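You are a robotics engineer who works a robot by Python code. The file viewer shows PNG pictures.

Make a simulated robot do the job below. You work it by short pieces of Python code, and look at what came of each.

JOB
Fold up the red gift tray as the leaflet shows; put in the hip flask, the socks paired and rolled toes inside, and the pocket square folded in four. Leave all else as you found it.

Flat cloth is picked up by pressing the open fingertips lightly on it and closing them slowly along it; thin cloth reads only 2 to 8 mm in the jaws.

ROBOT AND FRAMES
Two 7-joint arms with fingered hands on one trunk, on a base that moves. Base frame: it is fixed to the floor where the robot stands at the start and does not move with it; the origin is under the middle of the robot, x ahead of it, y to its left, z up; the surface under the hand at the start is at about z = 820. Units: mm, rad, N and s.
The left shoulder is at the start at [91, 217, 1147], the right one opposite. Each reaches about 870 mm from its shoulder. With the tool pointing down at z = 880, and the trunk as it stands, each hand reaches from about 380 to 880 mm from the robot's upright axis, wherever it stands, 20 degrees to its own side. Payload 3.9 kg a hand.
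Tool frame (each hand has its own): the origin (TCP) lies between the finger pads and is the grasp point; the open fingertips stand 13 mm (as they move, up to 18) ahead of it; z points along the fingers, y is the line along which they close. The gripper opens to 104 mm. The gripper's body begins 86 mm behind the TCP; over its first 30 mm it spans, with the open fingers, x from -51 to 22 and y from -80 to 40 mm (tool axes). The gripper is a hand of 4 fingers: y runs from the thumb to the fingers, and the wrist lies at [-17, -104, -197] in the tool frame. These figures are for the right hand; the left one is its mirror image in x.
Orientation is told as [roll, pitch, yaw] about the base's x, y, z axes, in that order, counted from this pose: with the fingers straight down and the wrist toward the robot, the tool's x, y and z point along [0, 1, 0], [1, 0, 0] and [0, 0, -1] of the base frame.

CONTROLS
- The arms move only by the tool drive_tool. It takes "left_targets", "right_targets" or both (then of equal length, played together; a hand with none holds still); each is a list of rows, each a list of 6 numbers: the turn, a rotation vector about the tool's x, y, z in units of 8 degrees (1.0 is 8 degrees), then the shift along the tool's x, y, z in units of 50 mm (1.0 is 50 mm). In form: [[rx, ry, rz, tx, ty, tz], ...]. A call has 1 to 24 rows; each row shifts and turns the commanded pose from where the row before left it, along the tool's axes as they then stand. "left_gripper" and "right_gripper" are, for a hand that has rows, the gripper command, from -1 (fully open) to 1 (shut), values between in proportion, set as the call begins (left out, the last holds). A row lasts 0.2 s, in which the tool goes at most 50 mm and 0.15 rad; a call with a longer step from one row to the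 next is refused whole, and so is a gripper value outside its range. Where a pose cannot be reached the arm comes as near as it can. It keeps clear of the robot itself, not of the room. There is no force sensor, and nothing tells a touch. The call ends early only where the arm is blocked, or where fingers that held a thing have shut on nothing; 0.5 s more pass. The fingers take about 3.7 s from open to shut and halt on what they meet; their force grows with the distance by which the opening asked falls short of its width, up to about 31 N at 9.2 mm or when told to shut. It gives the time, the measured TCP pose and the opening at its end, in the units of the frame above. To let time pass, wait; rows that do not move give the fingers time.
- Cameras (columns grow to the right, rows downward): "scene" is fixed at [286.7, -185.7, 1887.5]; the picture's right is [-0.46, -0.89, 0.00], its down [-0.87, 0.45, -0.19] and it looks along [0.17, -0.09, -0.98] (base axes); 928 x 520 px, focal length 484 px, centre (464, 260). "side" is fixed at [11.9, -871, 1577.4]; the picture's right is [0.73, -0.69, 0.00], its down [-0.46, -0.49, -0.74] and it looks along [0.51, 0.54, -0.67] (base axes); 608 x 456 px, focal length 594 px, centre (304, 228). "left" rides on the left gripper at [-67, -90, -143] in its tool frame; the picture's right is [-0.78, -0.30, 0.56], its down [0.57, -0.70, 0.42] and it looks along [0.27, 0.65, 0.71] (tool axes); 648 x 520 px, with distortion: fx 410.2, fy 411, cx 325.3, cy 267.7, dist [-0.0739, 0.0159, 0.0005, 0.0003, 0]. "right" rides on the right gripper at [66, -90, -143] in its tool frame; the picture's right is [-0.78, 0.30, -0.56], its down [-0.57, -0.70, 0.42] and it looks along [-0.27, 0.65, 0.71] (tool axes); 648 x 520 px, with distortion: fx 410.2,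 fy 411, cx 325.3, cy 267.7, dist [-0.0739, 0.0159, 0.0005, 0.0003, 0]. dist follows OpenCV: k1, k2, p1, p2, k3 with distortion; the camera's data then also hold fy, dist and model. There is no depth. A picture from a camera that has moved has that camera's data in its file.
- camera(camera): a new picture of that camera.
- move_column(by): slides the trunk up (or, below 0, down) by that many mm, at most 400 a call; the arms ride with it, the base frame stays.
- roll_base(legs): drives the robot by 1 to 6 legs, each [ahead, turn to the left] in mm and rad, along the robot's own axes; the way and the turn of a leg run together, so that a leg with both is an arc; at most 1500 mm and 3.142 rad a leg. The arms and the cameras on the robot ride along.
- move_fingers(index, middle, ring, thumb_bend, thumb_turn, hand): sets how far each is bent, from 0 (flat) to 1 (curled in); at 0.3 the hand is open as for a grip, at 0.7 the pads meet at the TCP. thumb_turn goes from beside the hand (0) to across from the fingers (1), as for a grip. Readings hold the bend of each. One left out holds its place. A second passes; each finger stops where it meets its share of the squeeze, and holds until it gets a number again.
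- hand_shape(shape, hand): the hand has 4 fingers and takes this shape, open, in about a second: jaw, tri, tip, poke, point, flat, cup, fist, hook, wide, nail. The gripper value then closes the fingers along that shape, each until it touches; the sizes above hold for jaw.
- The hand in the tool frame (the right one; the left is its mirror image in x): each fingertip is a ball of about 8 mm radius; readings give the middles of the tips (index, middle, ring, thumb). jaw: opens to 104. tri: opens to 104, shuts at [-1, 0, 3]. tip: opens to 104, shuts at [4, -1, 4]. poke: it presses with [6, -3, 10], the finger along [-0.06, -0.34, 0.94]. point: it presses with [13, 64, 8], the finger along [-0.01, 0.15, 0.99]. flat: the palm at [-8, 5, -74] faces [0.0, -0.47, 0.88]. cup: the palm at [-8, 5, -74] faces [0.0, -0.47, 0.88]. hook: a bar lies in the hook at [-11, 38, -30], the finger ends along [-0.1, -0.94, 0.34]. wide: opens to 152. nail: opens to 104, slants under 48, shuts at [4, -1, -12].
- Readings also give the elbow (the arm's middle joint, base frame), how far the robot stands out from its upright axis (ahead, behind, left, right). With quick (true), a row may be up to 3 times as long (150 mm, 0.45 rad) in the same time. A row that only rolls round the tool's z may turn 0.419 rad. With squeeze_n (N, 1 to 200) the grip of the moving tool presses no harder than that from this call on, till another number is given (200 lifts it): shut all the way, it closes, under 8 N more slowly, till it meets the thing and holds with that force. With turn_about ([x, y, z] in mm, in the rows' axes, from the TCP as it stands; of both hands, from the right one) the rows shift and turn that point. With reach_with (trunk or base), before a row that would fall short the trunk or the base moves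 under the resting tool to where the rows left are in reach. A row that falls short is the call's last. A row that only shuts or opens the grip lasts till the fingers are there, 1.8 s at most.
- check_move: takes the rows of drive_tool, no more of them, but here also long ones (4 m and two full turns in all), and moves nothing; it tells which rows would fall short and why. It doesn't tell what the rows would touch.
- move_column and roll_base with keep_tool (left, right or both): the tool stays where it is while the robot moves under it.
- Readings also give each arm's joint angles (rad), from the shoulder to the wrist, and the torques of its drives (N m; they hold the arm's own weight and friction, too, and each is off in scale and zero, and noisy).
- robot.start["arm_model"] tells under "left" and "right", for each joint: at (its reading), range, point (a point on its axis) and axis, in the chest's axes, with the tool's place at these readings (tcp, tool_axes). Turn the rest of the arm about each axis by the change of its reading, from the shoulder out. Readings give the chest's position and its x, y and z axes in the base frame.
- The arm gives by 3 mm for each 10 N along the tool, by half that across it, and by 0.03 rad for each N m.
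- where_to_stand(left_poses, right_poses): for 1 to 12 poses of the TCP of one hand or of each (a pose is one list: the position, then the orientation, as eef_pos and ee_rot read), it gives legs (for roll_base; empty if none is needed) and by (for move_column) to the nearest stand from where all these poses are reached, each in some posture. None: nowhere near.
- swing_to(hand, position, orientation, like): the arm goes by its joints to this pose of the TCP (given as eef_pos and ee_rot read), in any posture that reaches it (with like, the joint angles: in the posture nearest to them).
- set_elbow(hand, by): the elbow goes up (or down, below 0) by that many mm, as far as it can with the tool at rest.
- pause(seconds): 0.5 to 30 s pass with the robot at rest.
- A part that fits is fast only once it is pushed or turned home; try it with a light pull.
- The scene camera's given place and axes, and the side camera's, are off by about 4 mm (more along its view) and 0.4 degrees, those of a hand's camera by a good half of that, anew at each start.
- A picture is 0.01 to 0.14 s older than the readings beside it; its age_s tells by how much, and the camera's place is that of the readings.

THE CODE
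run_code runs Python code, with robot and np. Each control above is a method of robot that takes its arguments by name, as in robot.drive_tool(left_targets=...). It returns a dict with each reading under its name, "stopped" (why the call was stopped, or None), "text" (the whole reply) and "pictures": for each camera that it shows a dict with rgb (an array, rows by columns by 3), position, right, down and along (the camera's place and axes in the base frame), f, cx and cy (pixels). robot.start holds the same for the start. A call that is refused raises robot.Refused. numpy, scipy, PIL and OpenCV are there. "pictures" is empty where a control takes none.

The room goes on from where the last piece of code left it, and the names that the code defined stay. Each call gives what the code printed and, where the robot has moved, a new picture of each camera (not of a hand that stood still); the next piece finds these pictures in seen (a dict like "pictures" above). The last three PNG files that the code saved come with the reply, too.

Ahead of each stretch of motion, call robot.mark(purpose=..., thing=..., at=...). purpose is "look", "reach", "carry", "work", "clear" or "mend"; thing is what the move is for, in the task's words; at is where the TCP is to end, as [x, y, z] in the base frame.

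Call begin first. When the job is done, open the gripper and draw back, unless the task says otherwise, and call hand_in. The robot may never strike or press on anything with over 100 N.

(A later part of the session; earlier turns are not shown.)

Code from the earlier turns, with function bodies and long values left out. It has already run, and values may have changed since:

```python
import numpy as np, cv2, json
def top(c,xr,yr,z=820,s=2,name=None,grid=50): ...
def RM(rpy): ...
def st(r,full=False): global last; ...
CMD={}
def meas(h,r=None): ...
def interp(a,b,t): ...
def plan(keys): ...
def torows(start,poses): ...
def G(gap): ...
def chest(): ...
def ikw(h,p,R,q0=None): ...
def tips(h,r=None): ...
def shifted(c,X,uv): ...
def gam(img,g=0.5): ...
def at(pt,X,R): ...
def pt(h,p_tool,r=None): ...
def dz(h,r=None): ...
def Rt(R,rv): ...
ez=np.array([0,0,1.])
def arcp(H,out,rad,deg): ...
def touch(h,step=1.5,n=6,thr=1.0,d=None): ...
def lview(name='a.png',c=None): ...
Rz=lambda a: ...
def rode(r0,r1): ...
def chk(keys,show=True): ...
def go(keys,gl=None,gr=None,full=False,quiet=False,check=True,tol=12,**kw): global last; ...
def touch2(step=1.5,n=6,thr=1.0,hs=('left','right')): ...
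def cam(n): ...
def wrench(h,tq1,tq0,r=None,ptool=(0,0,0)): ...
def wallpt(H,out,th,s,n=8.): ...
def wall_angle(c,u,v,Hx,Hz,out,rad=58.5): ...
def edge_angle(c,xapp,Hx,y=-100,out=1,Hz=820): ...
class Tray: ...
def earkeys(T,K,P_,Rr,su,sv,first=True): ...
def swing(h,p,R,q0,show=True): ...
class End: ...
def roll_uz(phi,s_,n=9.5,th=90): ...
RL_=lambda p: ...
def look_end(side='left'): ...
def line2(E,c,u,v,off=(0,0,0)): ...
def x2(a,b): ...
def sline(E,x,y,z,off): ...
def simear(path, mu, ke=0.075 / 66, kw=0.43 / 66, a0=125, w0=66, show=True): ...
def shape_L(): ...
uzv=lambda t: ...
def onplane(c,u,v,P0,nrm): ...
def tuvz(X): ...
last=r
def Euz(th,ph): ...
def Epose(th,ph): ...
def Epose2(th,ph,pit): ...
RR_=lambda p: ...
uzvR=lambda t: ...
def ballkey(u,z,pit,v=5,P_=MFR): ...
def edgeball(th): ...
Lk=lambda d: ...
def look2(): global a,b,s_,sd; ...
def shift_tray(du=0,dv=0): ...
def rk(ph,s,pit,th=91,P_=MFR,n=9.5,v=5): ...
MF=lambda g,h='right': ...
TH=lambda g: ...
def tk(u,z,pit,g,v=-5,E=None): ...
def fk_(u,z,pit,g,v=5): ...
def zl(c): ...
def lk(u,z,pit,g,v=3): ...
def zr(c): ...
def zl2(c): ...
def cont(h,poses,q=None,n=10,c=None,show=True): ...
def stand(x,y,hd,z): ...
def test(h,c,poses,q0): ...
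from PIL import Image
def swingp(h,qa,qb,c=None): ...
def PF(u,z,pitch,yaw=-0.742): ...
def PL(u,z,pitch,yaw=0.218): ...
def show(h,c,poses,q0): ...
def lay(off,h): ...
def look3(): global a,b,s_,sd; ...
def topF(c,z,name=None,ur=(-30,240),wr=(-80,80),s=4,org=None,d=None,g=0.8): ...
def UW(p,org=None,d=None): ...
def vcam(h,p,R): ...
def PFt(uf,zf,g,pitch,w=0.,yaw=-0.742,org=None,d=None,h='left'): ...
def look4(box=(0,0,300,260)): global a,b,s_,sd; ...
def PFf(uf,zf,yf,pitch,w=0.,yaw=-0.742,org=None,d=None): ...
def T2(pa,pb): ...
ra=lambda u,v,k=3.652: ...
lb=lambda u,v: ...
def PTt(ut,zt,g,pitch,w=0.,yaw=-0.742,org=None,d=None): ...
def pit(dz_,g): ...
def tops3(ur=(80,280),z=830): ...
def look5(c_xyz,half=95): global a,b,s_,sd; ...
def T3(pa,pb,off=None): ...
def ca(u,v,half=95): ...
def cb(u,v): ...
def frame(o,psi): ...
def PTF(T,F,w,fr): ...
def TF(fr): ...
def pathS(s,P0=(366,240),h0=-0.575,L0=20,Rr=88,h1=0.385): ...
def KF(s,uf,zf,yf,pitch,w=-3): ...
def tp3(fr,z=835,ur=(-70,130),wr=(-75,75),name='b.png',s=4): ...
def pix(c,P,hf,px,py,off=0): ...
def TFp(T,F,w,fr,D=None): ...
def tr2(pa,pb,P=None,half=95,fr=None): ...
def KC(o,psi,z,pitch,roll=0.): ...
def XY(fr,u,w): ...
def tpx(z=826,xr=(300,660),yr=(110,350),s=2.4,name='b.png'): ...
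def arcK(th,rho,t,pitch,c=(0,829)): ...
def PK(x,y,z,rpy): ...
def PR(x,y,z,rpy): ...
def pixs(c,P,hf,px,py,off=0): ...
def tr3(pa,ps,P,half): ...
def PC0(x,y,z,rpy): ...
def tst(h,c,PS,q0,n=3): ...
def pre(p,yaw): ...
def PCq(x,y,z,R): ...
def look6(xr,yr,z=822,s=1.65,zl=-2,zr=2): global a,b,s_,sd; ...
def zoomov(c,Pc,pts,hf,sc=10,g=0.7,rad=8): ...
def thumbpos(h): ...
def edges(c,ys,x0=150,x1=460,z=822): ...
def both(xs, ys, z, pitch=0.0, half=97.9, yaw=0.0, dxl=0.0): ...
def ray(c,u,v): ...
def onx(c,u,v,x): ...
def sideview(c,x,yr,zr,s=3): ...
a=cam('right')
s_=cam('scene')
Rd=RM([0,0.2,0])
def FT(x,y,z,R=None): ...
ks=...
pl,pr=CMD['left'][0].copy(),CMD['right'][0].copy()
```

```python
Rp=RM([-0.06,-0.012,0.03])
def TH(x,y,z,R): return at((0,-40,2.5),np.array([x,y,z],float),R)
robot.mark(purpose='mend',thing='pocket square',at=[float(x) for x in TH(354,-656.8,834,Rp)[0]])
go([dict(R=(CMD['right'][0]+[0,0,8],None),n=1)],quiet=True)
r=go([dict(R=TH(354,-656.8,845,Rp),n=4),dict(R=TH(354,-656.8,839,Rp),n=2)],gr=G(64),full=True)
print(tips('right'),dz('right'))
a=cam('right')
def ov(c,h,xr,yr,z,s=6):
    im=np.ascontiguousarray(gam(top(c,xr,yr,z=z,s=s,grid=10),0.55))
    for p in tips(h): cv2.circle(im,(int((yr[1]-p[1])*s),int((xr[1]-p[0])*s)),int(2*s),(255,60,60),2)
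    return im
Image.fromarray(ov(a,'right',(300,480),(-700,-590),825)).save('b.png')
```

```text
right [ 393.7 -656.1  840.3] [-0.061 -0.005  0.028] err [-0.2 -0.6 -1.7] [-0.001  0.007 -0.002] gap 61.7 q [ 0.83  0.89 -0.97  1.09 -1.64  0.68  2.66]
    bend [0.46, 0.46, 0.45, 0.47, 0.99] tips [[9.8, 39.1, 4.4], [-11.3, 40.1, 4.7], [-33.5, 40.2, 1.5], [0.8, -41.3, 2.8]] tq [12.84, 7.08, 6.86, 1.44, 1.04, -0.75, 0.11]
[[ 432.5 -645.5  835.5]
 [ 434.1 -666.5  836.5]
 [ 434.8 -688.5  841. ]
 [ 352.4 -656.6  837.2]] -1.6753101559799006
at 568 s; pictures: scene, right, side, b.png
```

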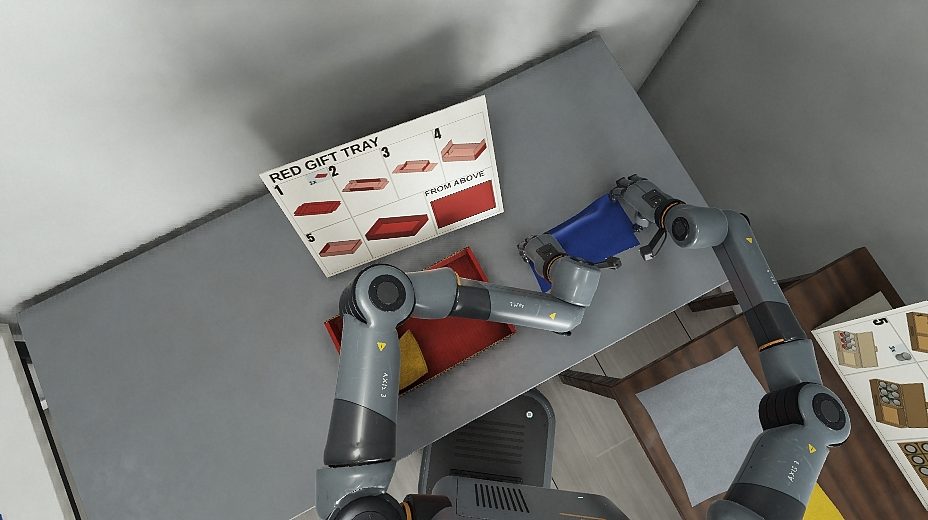

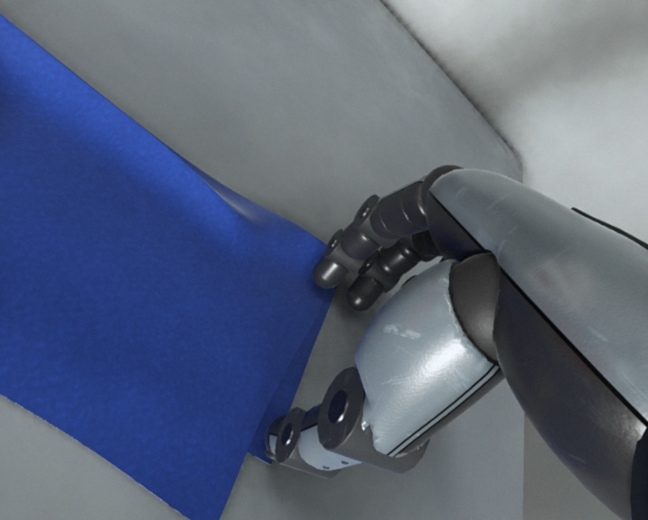

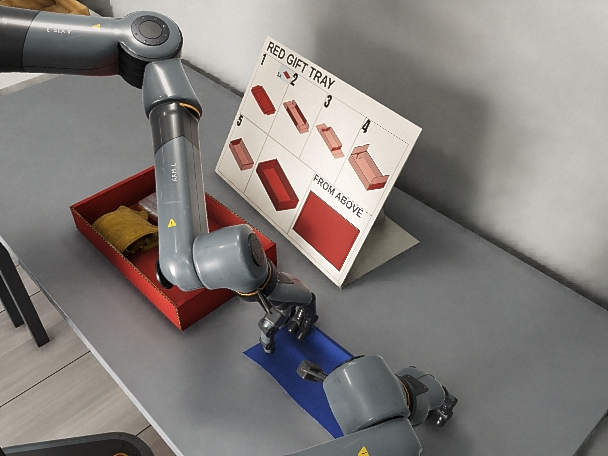

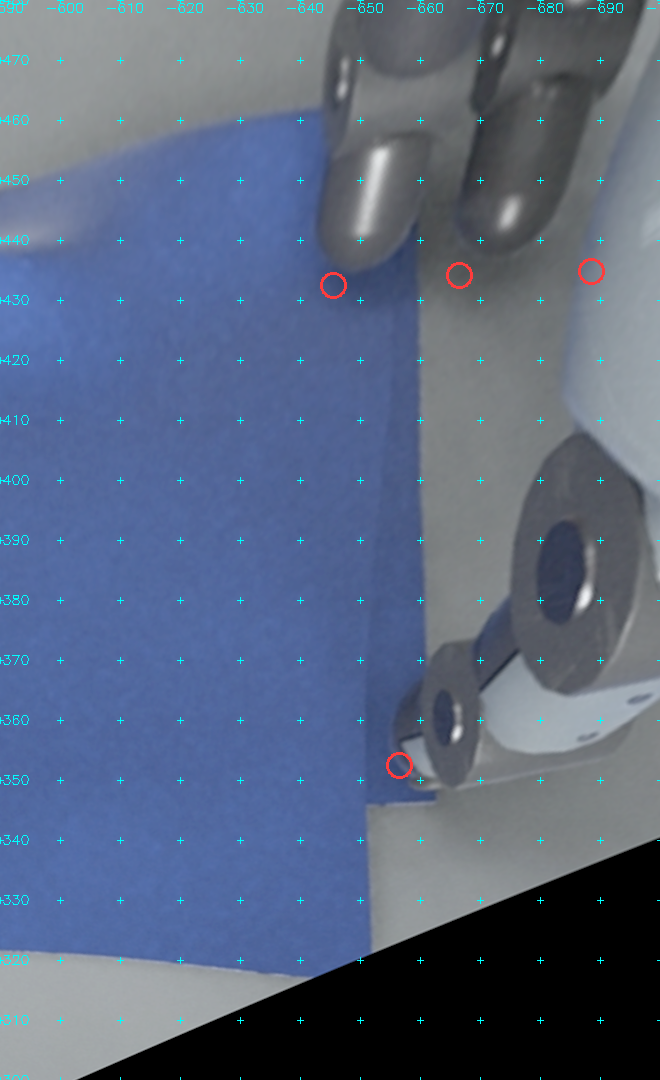

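```python
Rp=RM([-0.06,-0.014,0.03])
tq_free=last['right_joint torques']
r=go([dict(R=TH(358.5,-657.6,838,Rp),n=1),dict(R=TH(358.5,-657.6,831.5,Rp),n=3)],full=True)
print(tips('right'),dz('right'),wrench('right',last['right_joint torques'],tq_free))
a=cam('right')
Image.fromarray(ov(a,'right',(300,480),(-700,-590),825)).save('b.png')
```

```text
right [ 399.2 -656.4  837.4] [-0.061 -0.014  0.026] err [ 0.8 -0.1  2.8] [-0.001 -0.    -0.004] gap 63.2 q [ 0.83  0.86 -0.97  1.05 -1.63  0.67  2.64]
    bend [0.46, 0.46, 0.45, 0.46, 0.99] tips [[9.8, 39.1, 4.4], [-11.3, 40.1, 4.7], [-33.5, 40.2, 1.5], [0.8, -41.3, 2.8]] tq [10.04, 6.36, 4.78, 1.25, 0.55, -0.11, -0.08]
[[ 438.1 -645.9  833. ]
 [ 439.6 -666.9  834. ]
 [ 440.2 -688.9  838.5]
 [ 357.9 -656.8  834. ]] 2.844761498453863 (array([ 0.8, -0.6,  4.4]), 0.68)
at 569 s; pictures: scene, right, side, b.png
```

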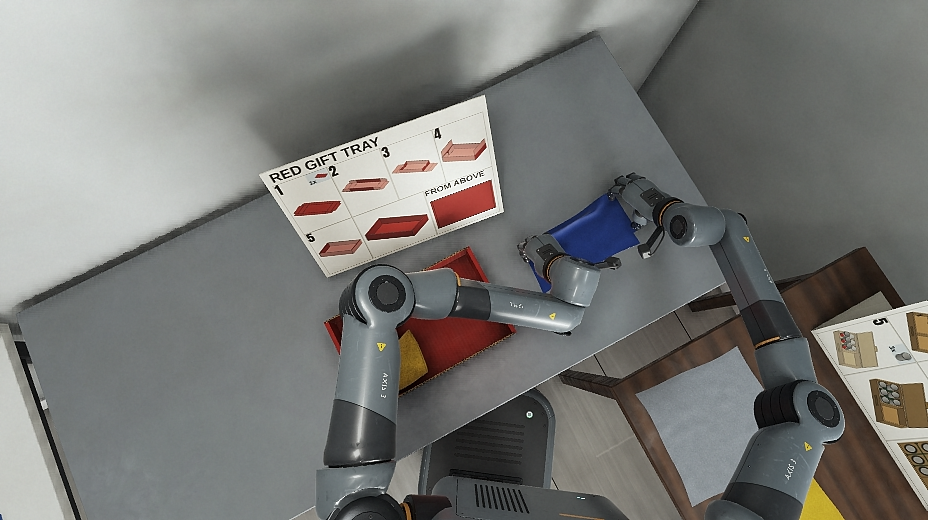

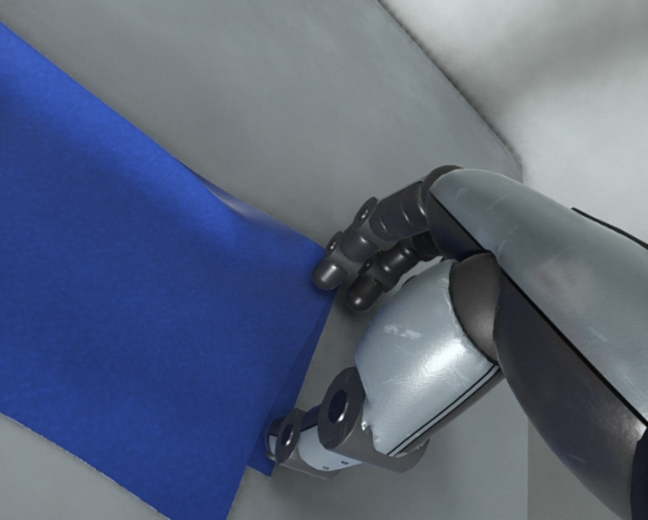

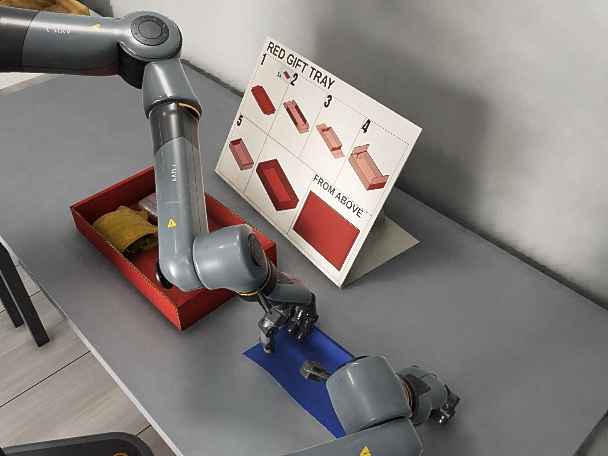

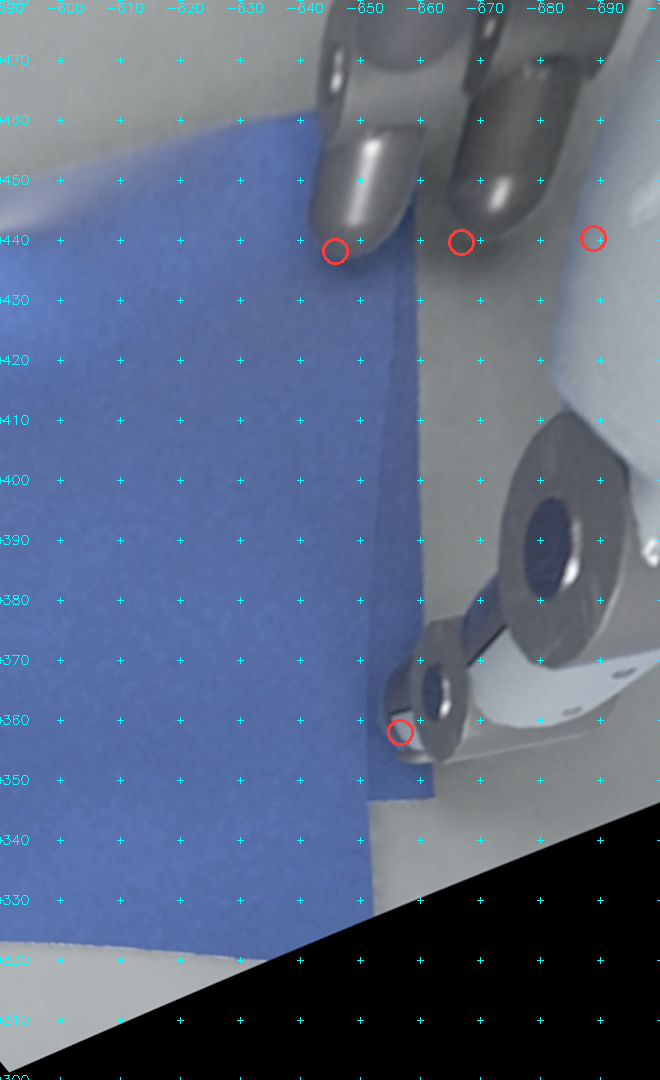

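```python
robot.mark(purpose='work',thing='pocket square',at=[float(x) for x in CMD['right'][0]])
try:
    r=go([dict(R=(CMD['right'][0]+[0,1.0,-0.3],None),n=4)],gr=G(76),full=True)
except RuntimeError as e: print(e)
print(tips('right'),dz('right'),wrench('right',last['right_joint torques'],tq_free))
look6((240,490),(-700,-380),s=1.9)
Image.fromarray(ov(a,'right',(300,480),(-700,-590),825)).save('c.png')
```

```text
right [ 400.  -655.9  835.9] [-0.061 -0.014  0.026] err [ 1.6 -0.6  1.6] [-0.001 -0.    -0.004] gap 76.0 q [ 0.83  0.86 -0.97  1.05 -1.63  0.67  2.64]
    bend [0.39, 0.41, 0.41, 0.41, 0.99] tips [[10.9, 47.5, 3.2], [-10.8, 45.0, 3.0], [-33.4, 45.8, 1.1], [-0.3, -46.7, 3.5]] tq [9.94, 6.41, 4.47, 1.34, 0.47, 0.4, 0.06]
[[ 447.3 -644.   832.7]
 [ 445.3 -665.7  834.2]
 [ 446.6 -688.1  837.5]
 [ 353.4 -657.6  831.8]] 1.6447614984538177 (array([ 3.2, -1.6,  3.4]), 1.0)
at 570 s; pictures: scene, right, side, b.png, a.png, c.png
```

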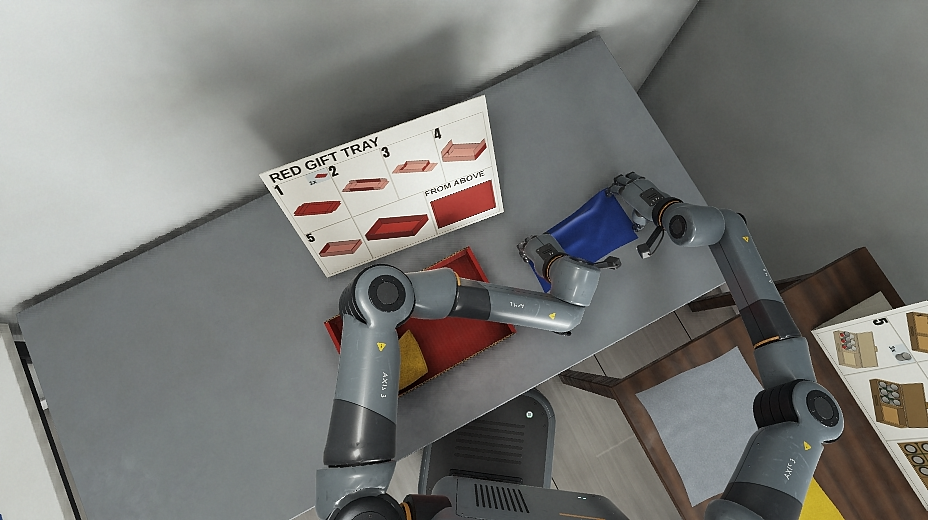

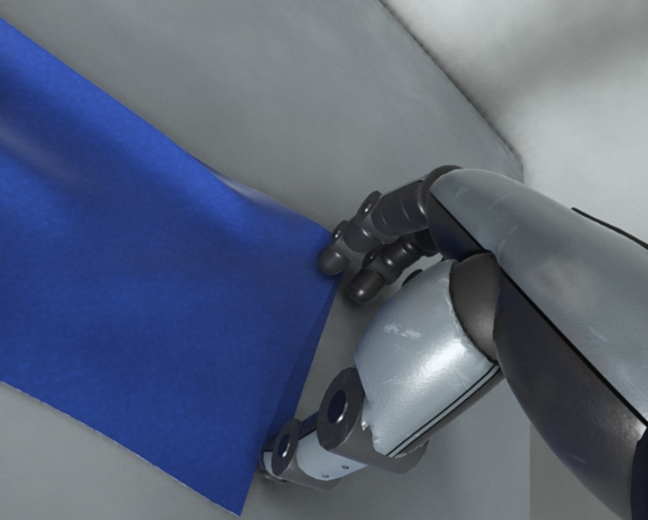

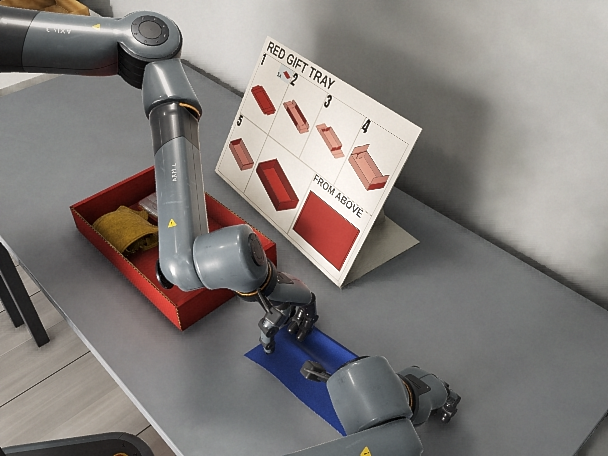

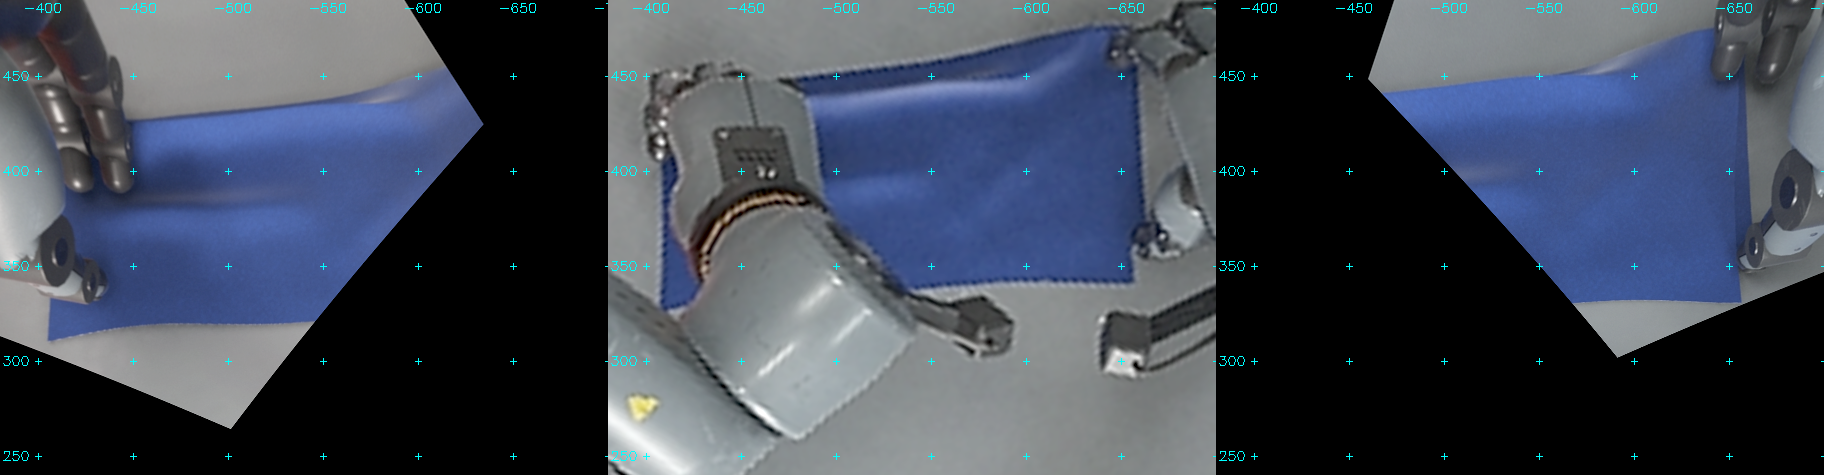

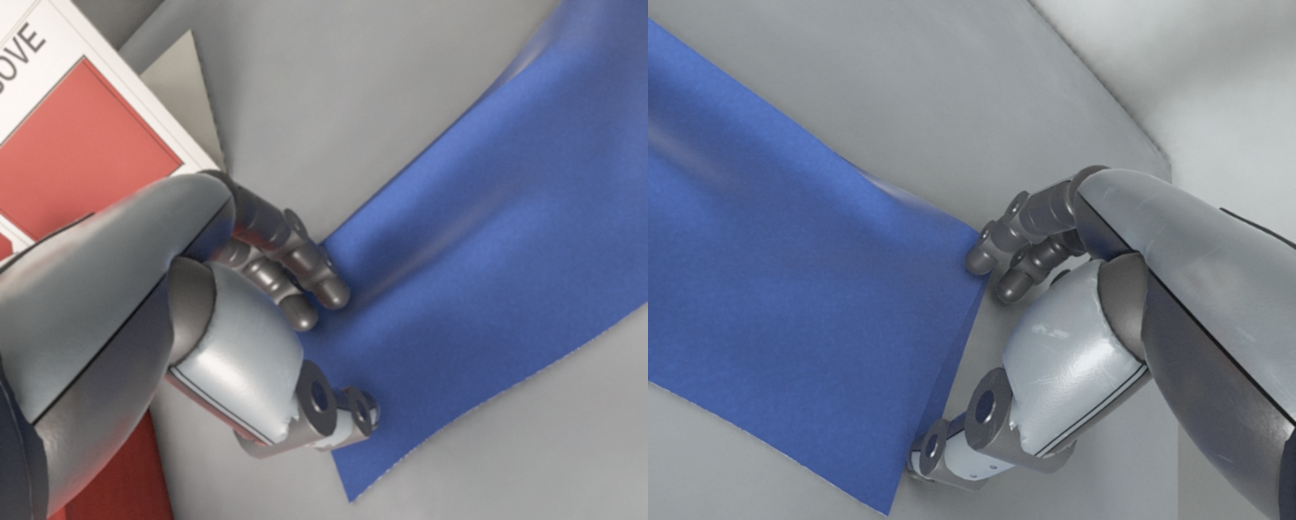

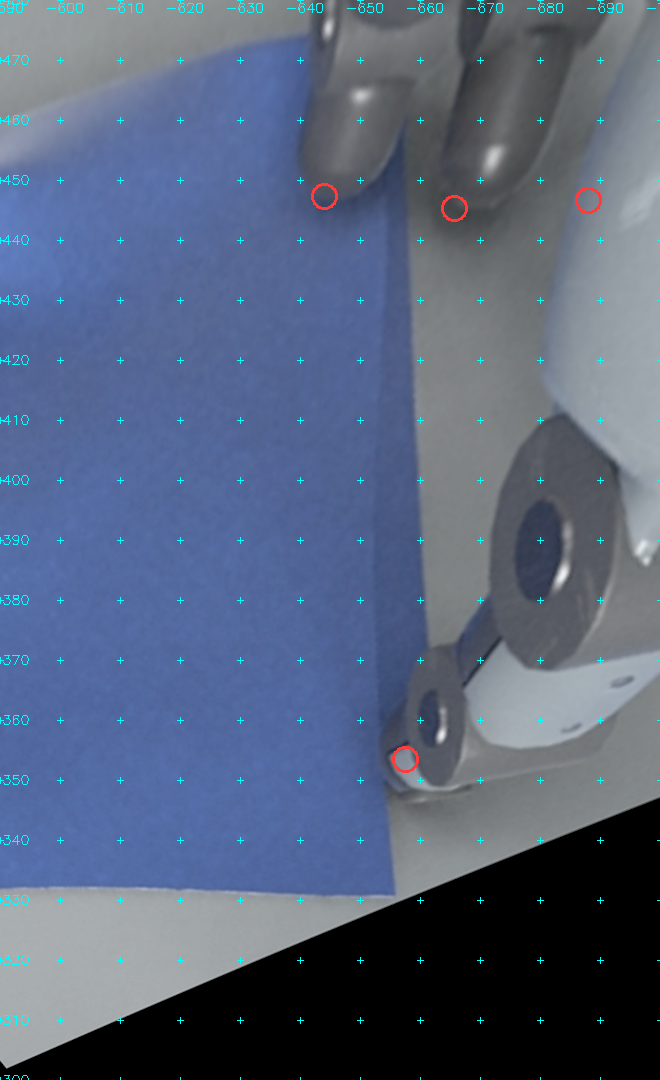

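```python
robot.mark(purpose='mend',thing='pocket square',at=[415,-655,838])
Rp=RM([-0.08,-0.06,0.05])
def TH(x,y,z,R): return at((0,-47,2.5),np.array([x,y,z],float),R)
go([dict(R=(CMD['right'][0]+[0,0,8],None),n=1),dict(R=TH(369,-657.3,840,Rp),n=2)],quiet=True)
r=robot.move_fingers(index=0.54,middle=0.54,ring=0.54,hand='right'); st(r,True)
print(tips('right'),dz('right'))
a=cam('right')
Image.fromarray(ov(a,'right',(310,490),(-700,-590),825)).save('b.png')
```

```text
left [ 367.4 -434.1  837.3] [-0.007  0.194 -0.005] jaw gap 39.9 q [ 1.37  0.46 -1.73  1.69  0.97 -1.38  2.28]
    bend [0.55, 0.55, 0.55, 0.55, 1.0] tips [[-9.4, 28.0, 3.2], [10.7, 26.3, 4.0], [32.0, 28.5, -0.5], [-0.7, -28.8, 2.9]] tq [16.37, 2.3, 6.49, 0.26, -0.54, -0.18, 0.26] elb [406.1, -108.1, 1187.0]
right [ 416.2 -654.8  843.6] [-0.082 -0.054  0.051] fingers gap 61.9 q [ 0.84  0.83 -0.96  1.03 -1.62  0.64  2.6 ]
    bend [0.53, 0.5, 0.52, 0.42, 0.99] tips [[9.0, 29.6, 5.0], [-11.1, 33.1, 3.7], [-31.7, 30.8, 0.9], [0.0, -45.6, 3.1]] tq [12.63, 7.41, 6.73, 1.85, 0.99, -0.83, 0.14] elb [-24.0, -592.0, 1115.0]
base [-42.1, -107.9, -0.596] chest [-45.5, -105.6, 1225.0] t 572.8
[[ 445.6 -644.7  839.5]
 [ 449.9 -664.5  842.6]
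 [ 448.4 -684.9  847. ]
 [ 370.9 -657.4  838.1]] -1.7058283081329364
at 573 s; pictures: scene, right, side, b.png
```

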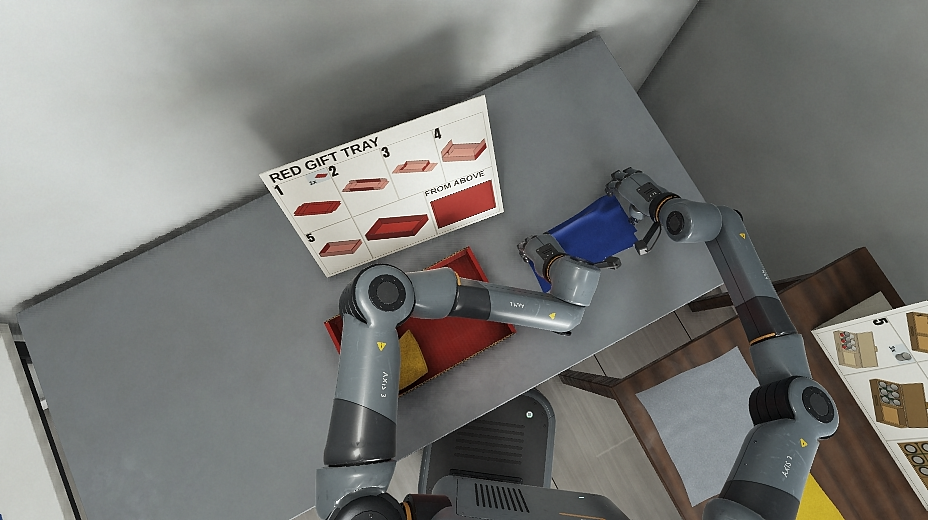

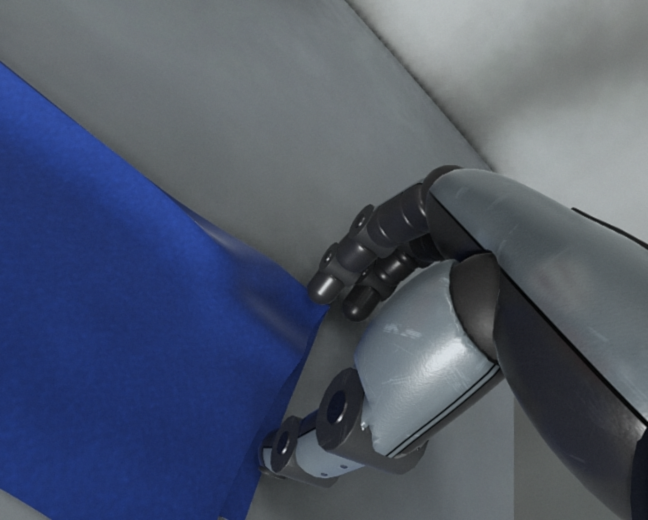

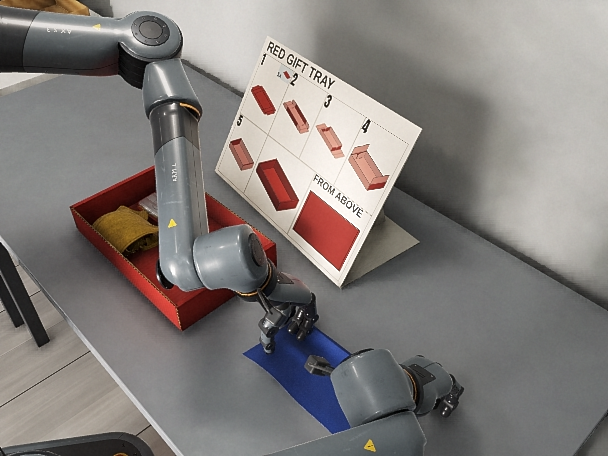

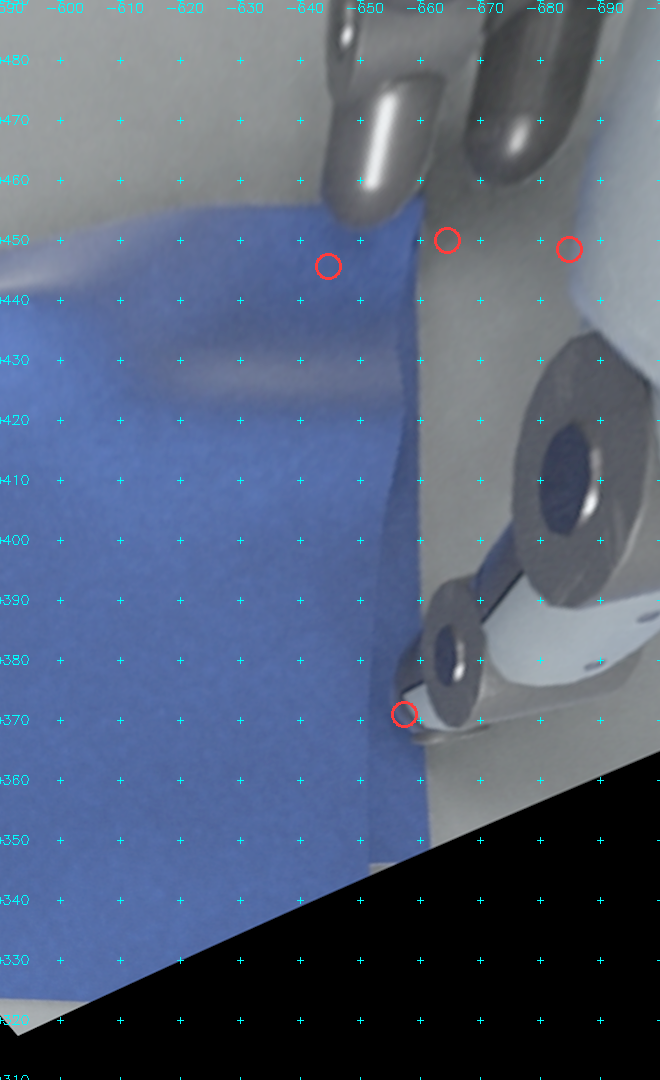

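```python
def TH(x,y,z,R): return at((0,-46,2.8),np.array([x,y,z],float),R)
Rp=RM([-0.08,-0.06,0.05])
r=go([dict(R=TH(361,-657.6,847,Rp),n=1),dict(R=TH(356,-657.6,846,Rp),n=1),dict(R=TH(356,-657.6,837,Rp),n=2)],full=True)
tq_free=last['right_joint torques']; e0=dz('right'); print(tips('right'),e0)
for k in range(7):
    r=go([dict(R=(CMD['right'][0]-1.2*ez,None))],quiet=True)
    p,R=meas('right'); print(k,'cmd %.1f meas %.1f err %.1f'%(CMD['right'][0][2],p[2],dz('right')),r['right_ee_rot'],tips('right')[:,2],r['right_fingertips'][0],r['right_fingertips'][3],wrench('right',r['right_joint torques'],tq_free))
    if dz('right')>2.4: break
a=cam('right'); print(tips('right'))
Image.fromarray(ov(a,'right',(310,490),(-700,-590),825)).save('b.png')
```

```text
right [ 401.9 -654.9  840.6] [-0.082 -0.054  0.051] err [ 0.2  0.2 -1.9] [-0.002  0.006  0.001] gap 60.9 q [ 0.81  0.87 -0.96  1.09 -1.62  0.63  2.61]
    bend [0.54, 0.54, 0.54, 0.43, 0.99] tips [[9.0, 28.8, 3.8], [-11.3, 28.4, 3.9], [-31.9, 29.1, 0.8], [0.0, -45.6, 3.1]] tq [12.47, 7.06, 7.04, 1.96, 1.05, -0.92, 0.1]
[[ 430.4 -644.8  837.6]
 [ 431.  -665.   839.2]
 [ 432.4 -685.2  844. ]
 [ 356.6 -657.5  835.1]] -1.94436670208529
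0 cmd 841.3 meas 839.8 err -1.5 [-0.082, -0.054, 0.051] [836.8 838.4 843.2 834.3] [9.0, 28.8, 3.8] [0.0, -45.6, 3.1] (array([-0.7, -0.3,  0.5]), 0.45)
1 cmd 840.1 meas 838.5 err -1.6 [-0.082, -0.054, 0.051] [835.5 837.1 841.9 833. ] [9.0, 28.8, 3.8] [0.0, -45.6, 3.1] (array([ 1. , -0.2, -0.7]), 0.81)
2 cmd 838.9 meas 838.0 err -0.9 [-0.082, -0.054, 0.051] [835.  836.6 841.4 832. ] [9.0, 28.8, 3.8] [-0.4, -46.4, 3.5] (array([ 0.6, -0.5,  1.4]), 1.53)
3 cmd 837.7 meas 838.3 err 0.6 [-0.084, -0.051, 0.05] [835.2 836.8 841.7 832.5] [9.0, 28.8, 3.8] [-0.4, -46.4, 3.5] (array([ 0.8, -0.3,  2. ]), 1.62)
4 cmd 836.5 meas 838.3 err 1.8 [-0.084, -0.051, 0.05] [835.2 836.8 841.7 832.5] [9.0, 28.8, 3.8] [-0.4, -46.4, 3.5] (array([0.1, 0.2, 3.9]), 0.99)
5 cmd 835.3 meas 838.0 err 2.7 [-0.084, -0.049, 0.049] [834.9 836.5 841.3 832.3] [9.0, 28.8, 3.8] [-0.4, -46.4, 3.5] (array([1.6, 0.2, 3.5]), 1.44)
[[ 431.1 -645.   834.9]
 [ 431.6 -665.3  836.5]
 [ 433.1 -685.5  841.3]
 [ 356.5 -658.1  832.3]]
at 577 s; pictures: scene, right, side, b.png
```

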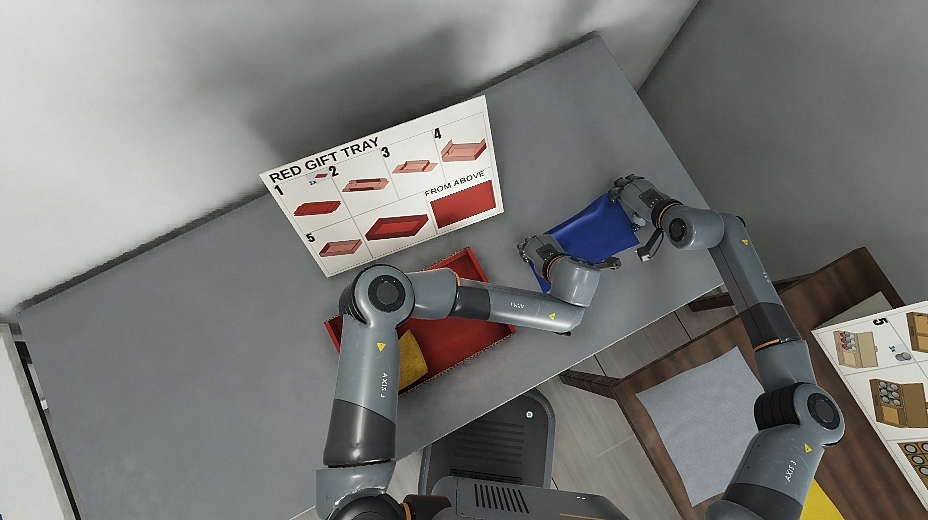

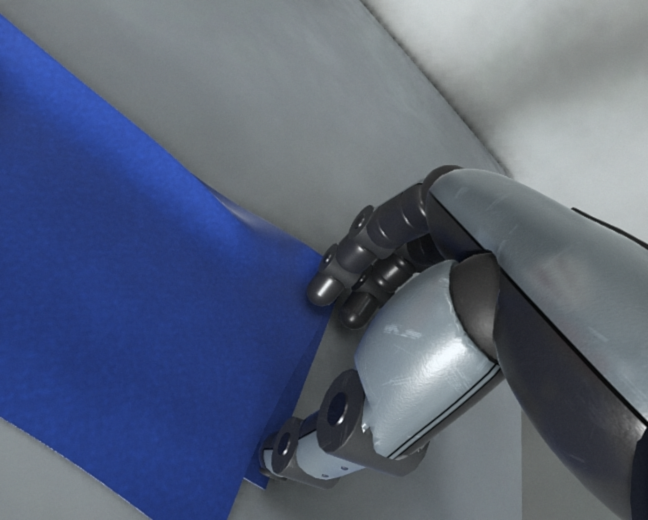

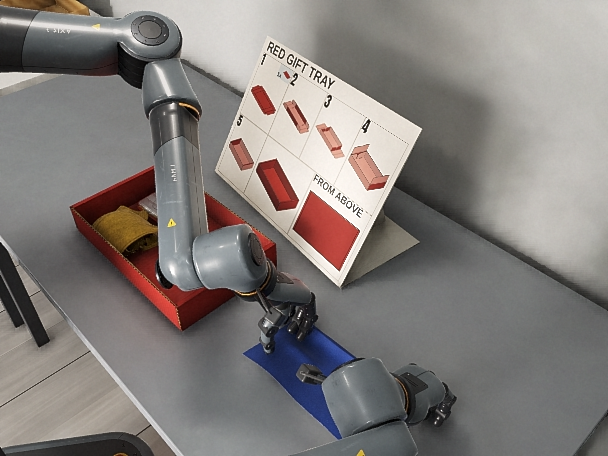

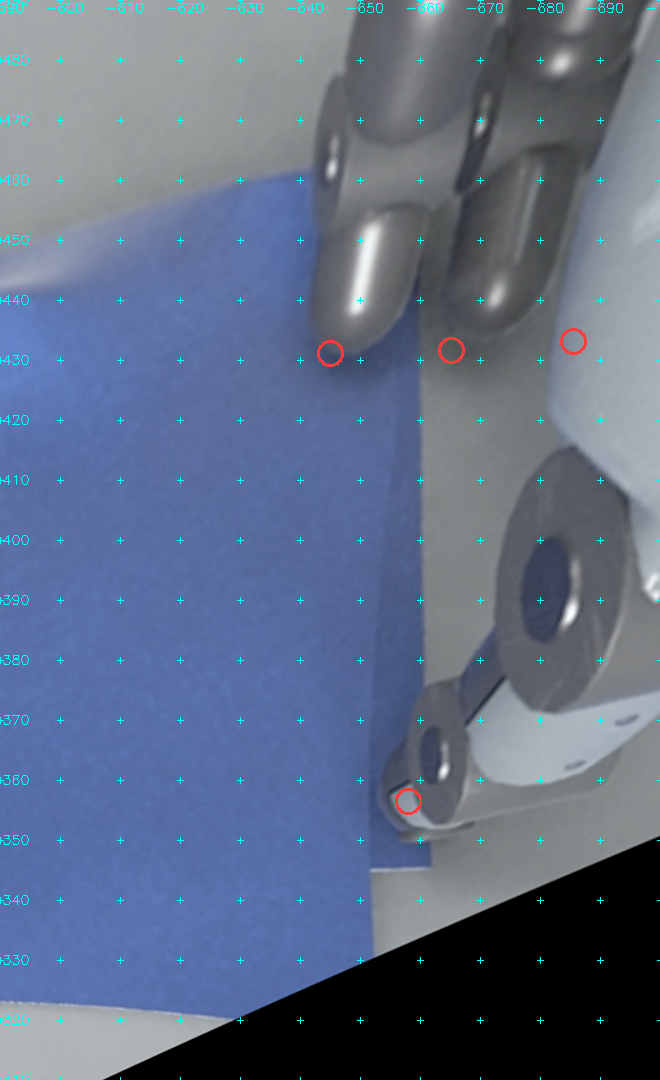

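```python
robot.mark(purpose='work',thing='pocket square',at=[402,-655,837])
thc=CMD['right'][0]+CMD['right'][1]@np.array([0,-46,2.8]); print(thc)
for p_ in (-0.035,-0.022):
    Rp=RM([-0.08,p_,0.05])
    r=go([dict(R=TH(thc[0],thc[1]+0.4,thc[2]-0.6,Rp),n=1)],quiet=True)
    print(p_,last['right_eef_pos'],r['right_ee_rot'],tips('right')[[0,3]].tolist(),dz('right'),wrench('right',r['right_joint torques'],tq_free))
```

```text
[ 356.  -657.6  829.8]
-0.035 [403.3, -654.8, 837.4] [-0.082, -0.033, 0.049] [[431.4, -644.4, 833.4], [357.1, -657.8, 832.4]] 3.8009932509738746 (array([ 2.6, -0.5,  5.2]), 1.32)
-0.022 [403.0, -654.8, 837.5] [-0.08, -0.028, 0.047] [[431.9, -644.8, 833.5], [356.8, -657.7, 832.7]] 4.497712260638309 (array([ 3.6, -0.5,  5.6]), 2.28)
at 578 s; pictures: scene, side
```

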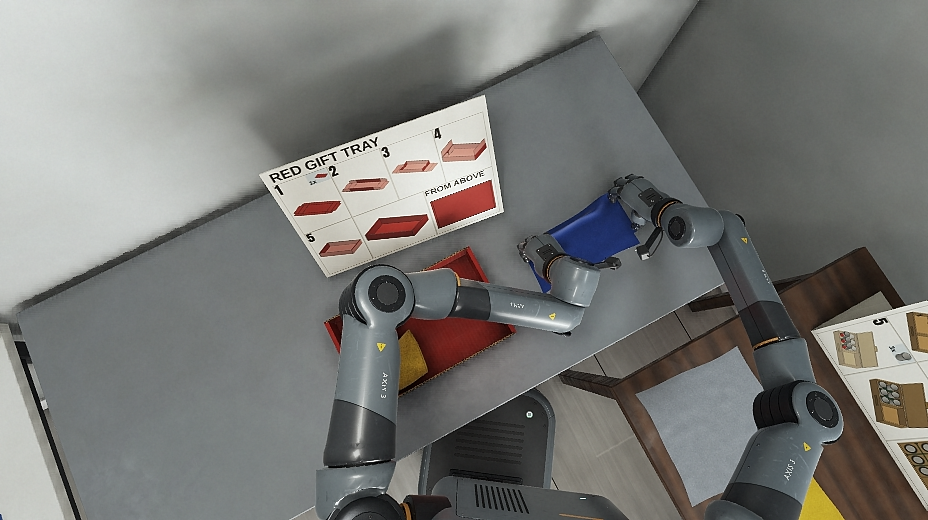

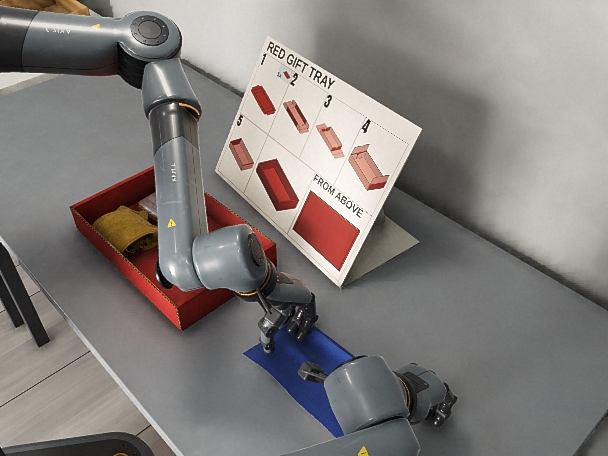

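```python
Rp=RM([-0.08,-0.036,0.05])
r=go([dict(R=TH(thc[0],thc[1]+0.4,thc[2]-0.8,Rp),n=1)],quiet=True)
r=robot.move_fingers(index=0.42,hand='right'); st(r,True)
print(tips('right'),dz('right'))
look6((240,490),(-700,-380),s=1.9)
Image.fromarray(ov(a,'right',(310,490),(-700,-590),825)).save('c.png')
```

```text
left [ 366.7 -433.5  837.5] [-0.007  0.194 -0.005] jaw gap 40.3 q [ 1.37  0.46 -1.73  1.69  0.97 -1.38  2.28]
    bend [0.55, 0.55, 0.55, 0.55, 1.0] tips [[-9.4, 28.0, 3.2], [10.7, 27.7, 3.7], [32.0, 28.5, -0.5], [-0.7, -28.8, 2.9]] tq [16.3, 2.77, 6.68, 0.69, -0.7, -0.2, 0.27] elb [405.8, -107.9, 1187.1]
right [ 402.3 -655.   836.8] [-0.08  -0.03   0.047] fingers gap 65.1 q [ 0.83  0.86 -0.97  1.06 -1.63  0.65  2.62]
    bend [0.51, 0.54, 0.54, 0.44, 0.99] tips [[10.1, 33.3, 4.1], [-11.3, 28.4, 3.9], [-31.9, 29.1, 0.8], [0.2, -45.6, 2.8]] tq [10.24, 5.68, 4.06, 0.63, 0.31, 0.1, 0.05] elb [-31.1, -593.9, 1115.9]
base [-42.1, -107.9, -0.596] chest [-46.3, -104.7, 1225.1] t 579.5
[[ 435.2 -643.7  832.9]
 [ 431.3 -665.2  834.7]
 [ 432.8 -685.5  839.4]
 [ 356.9 -657.2  832.6]] 3.3551212968707205
at 580 s; pictures: scene, right, side, b.png, a.png, c.png
```

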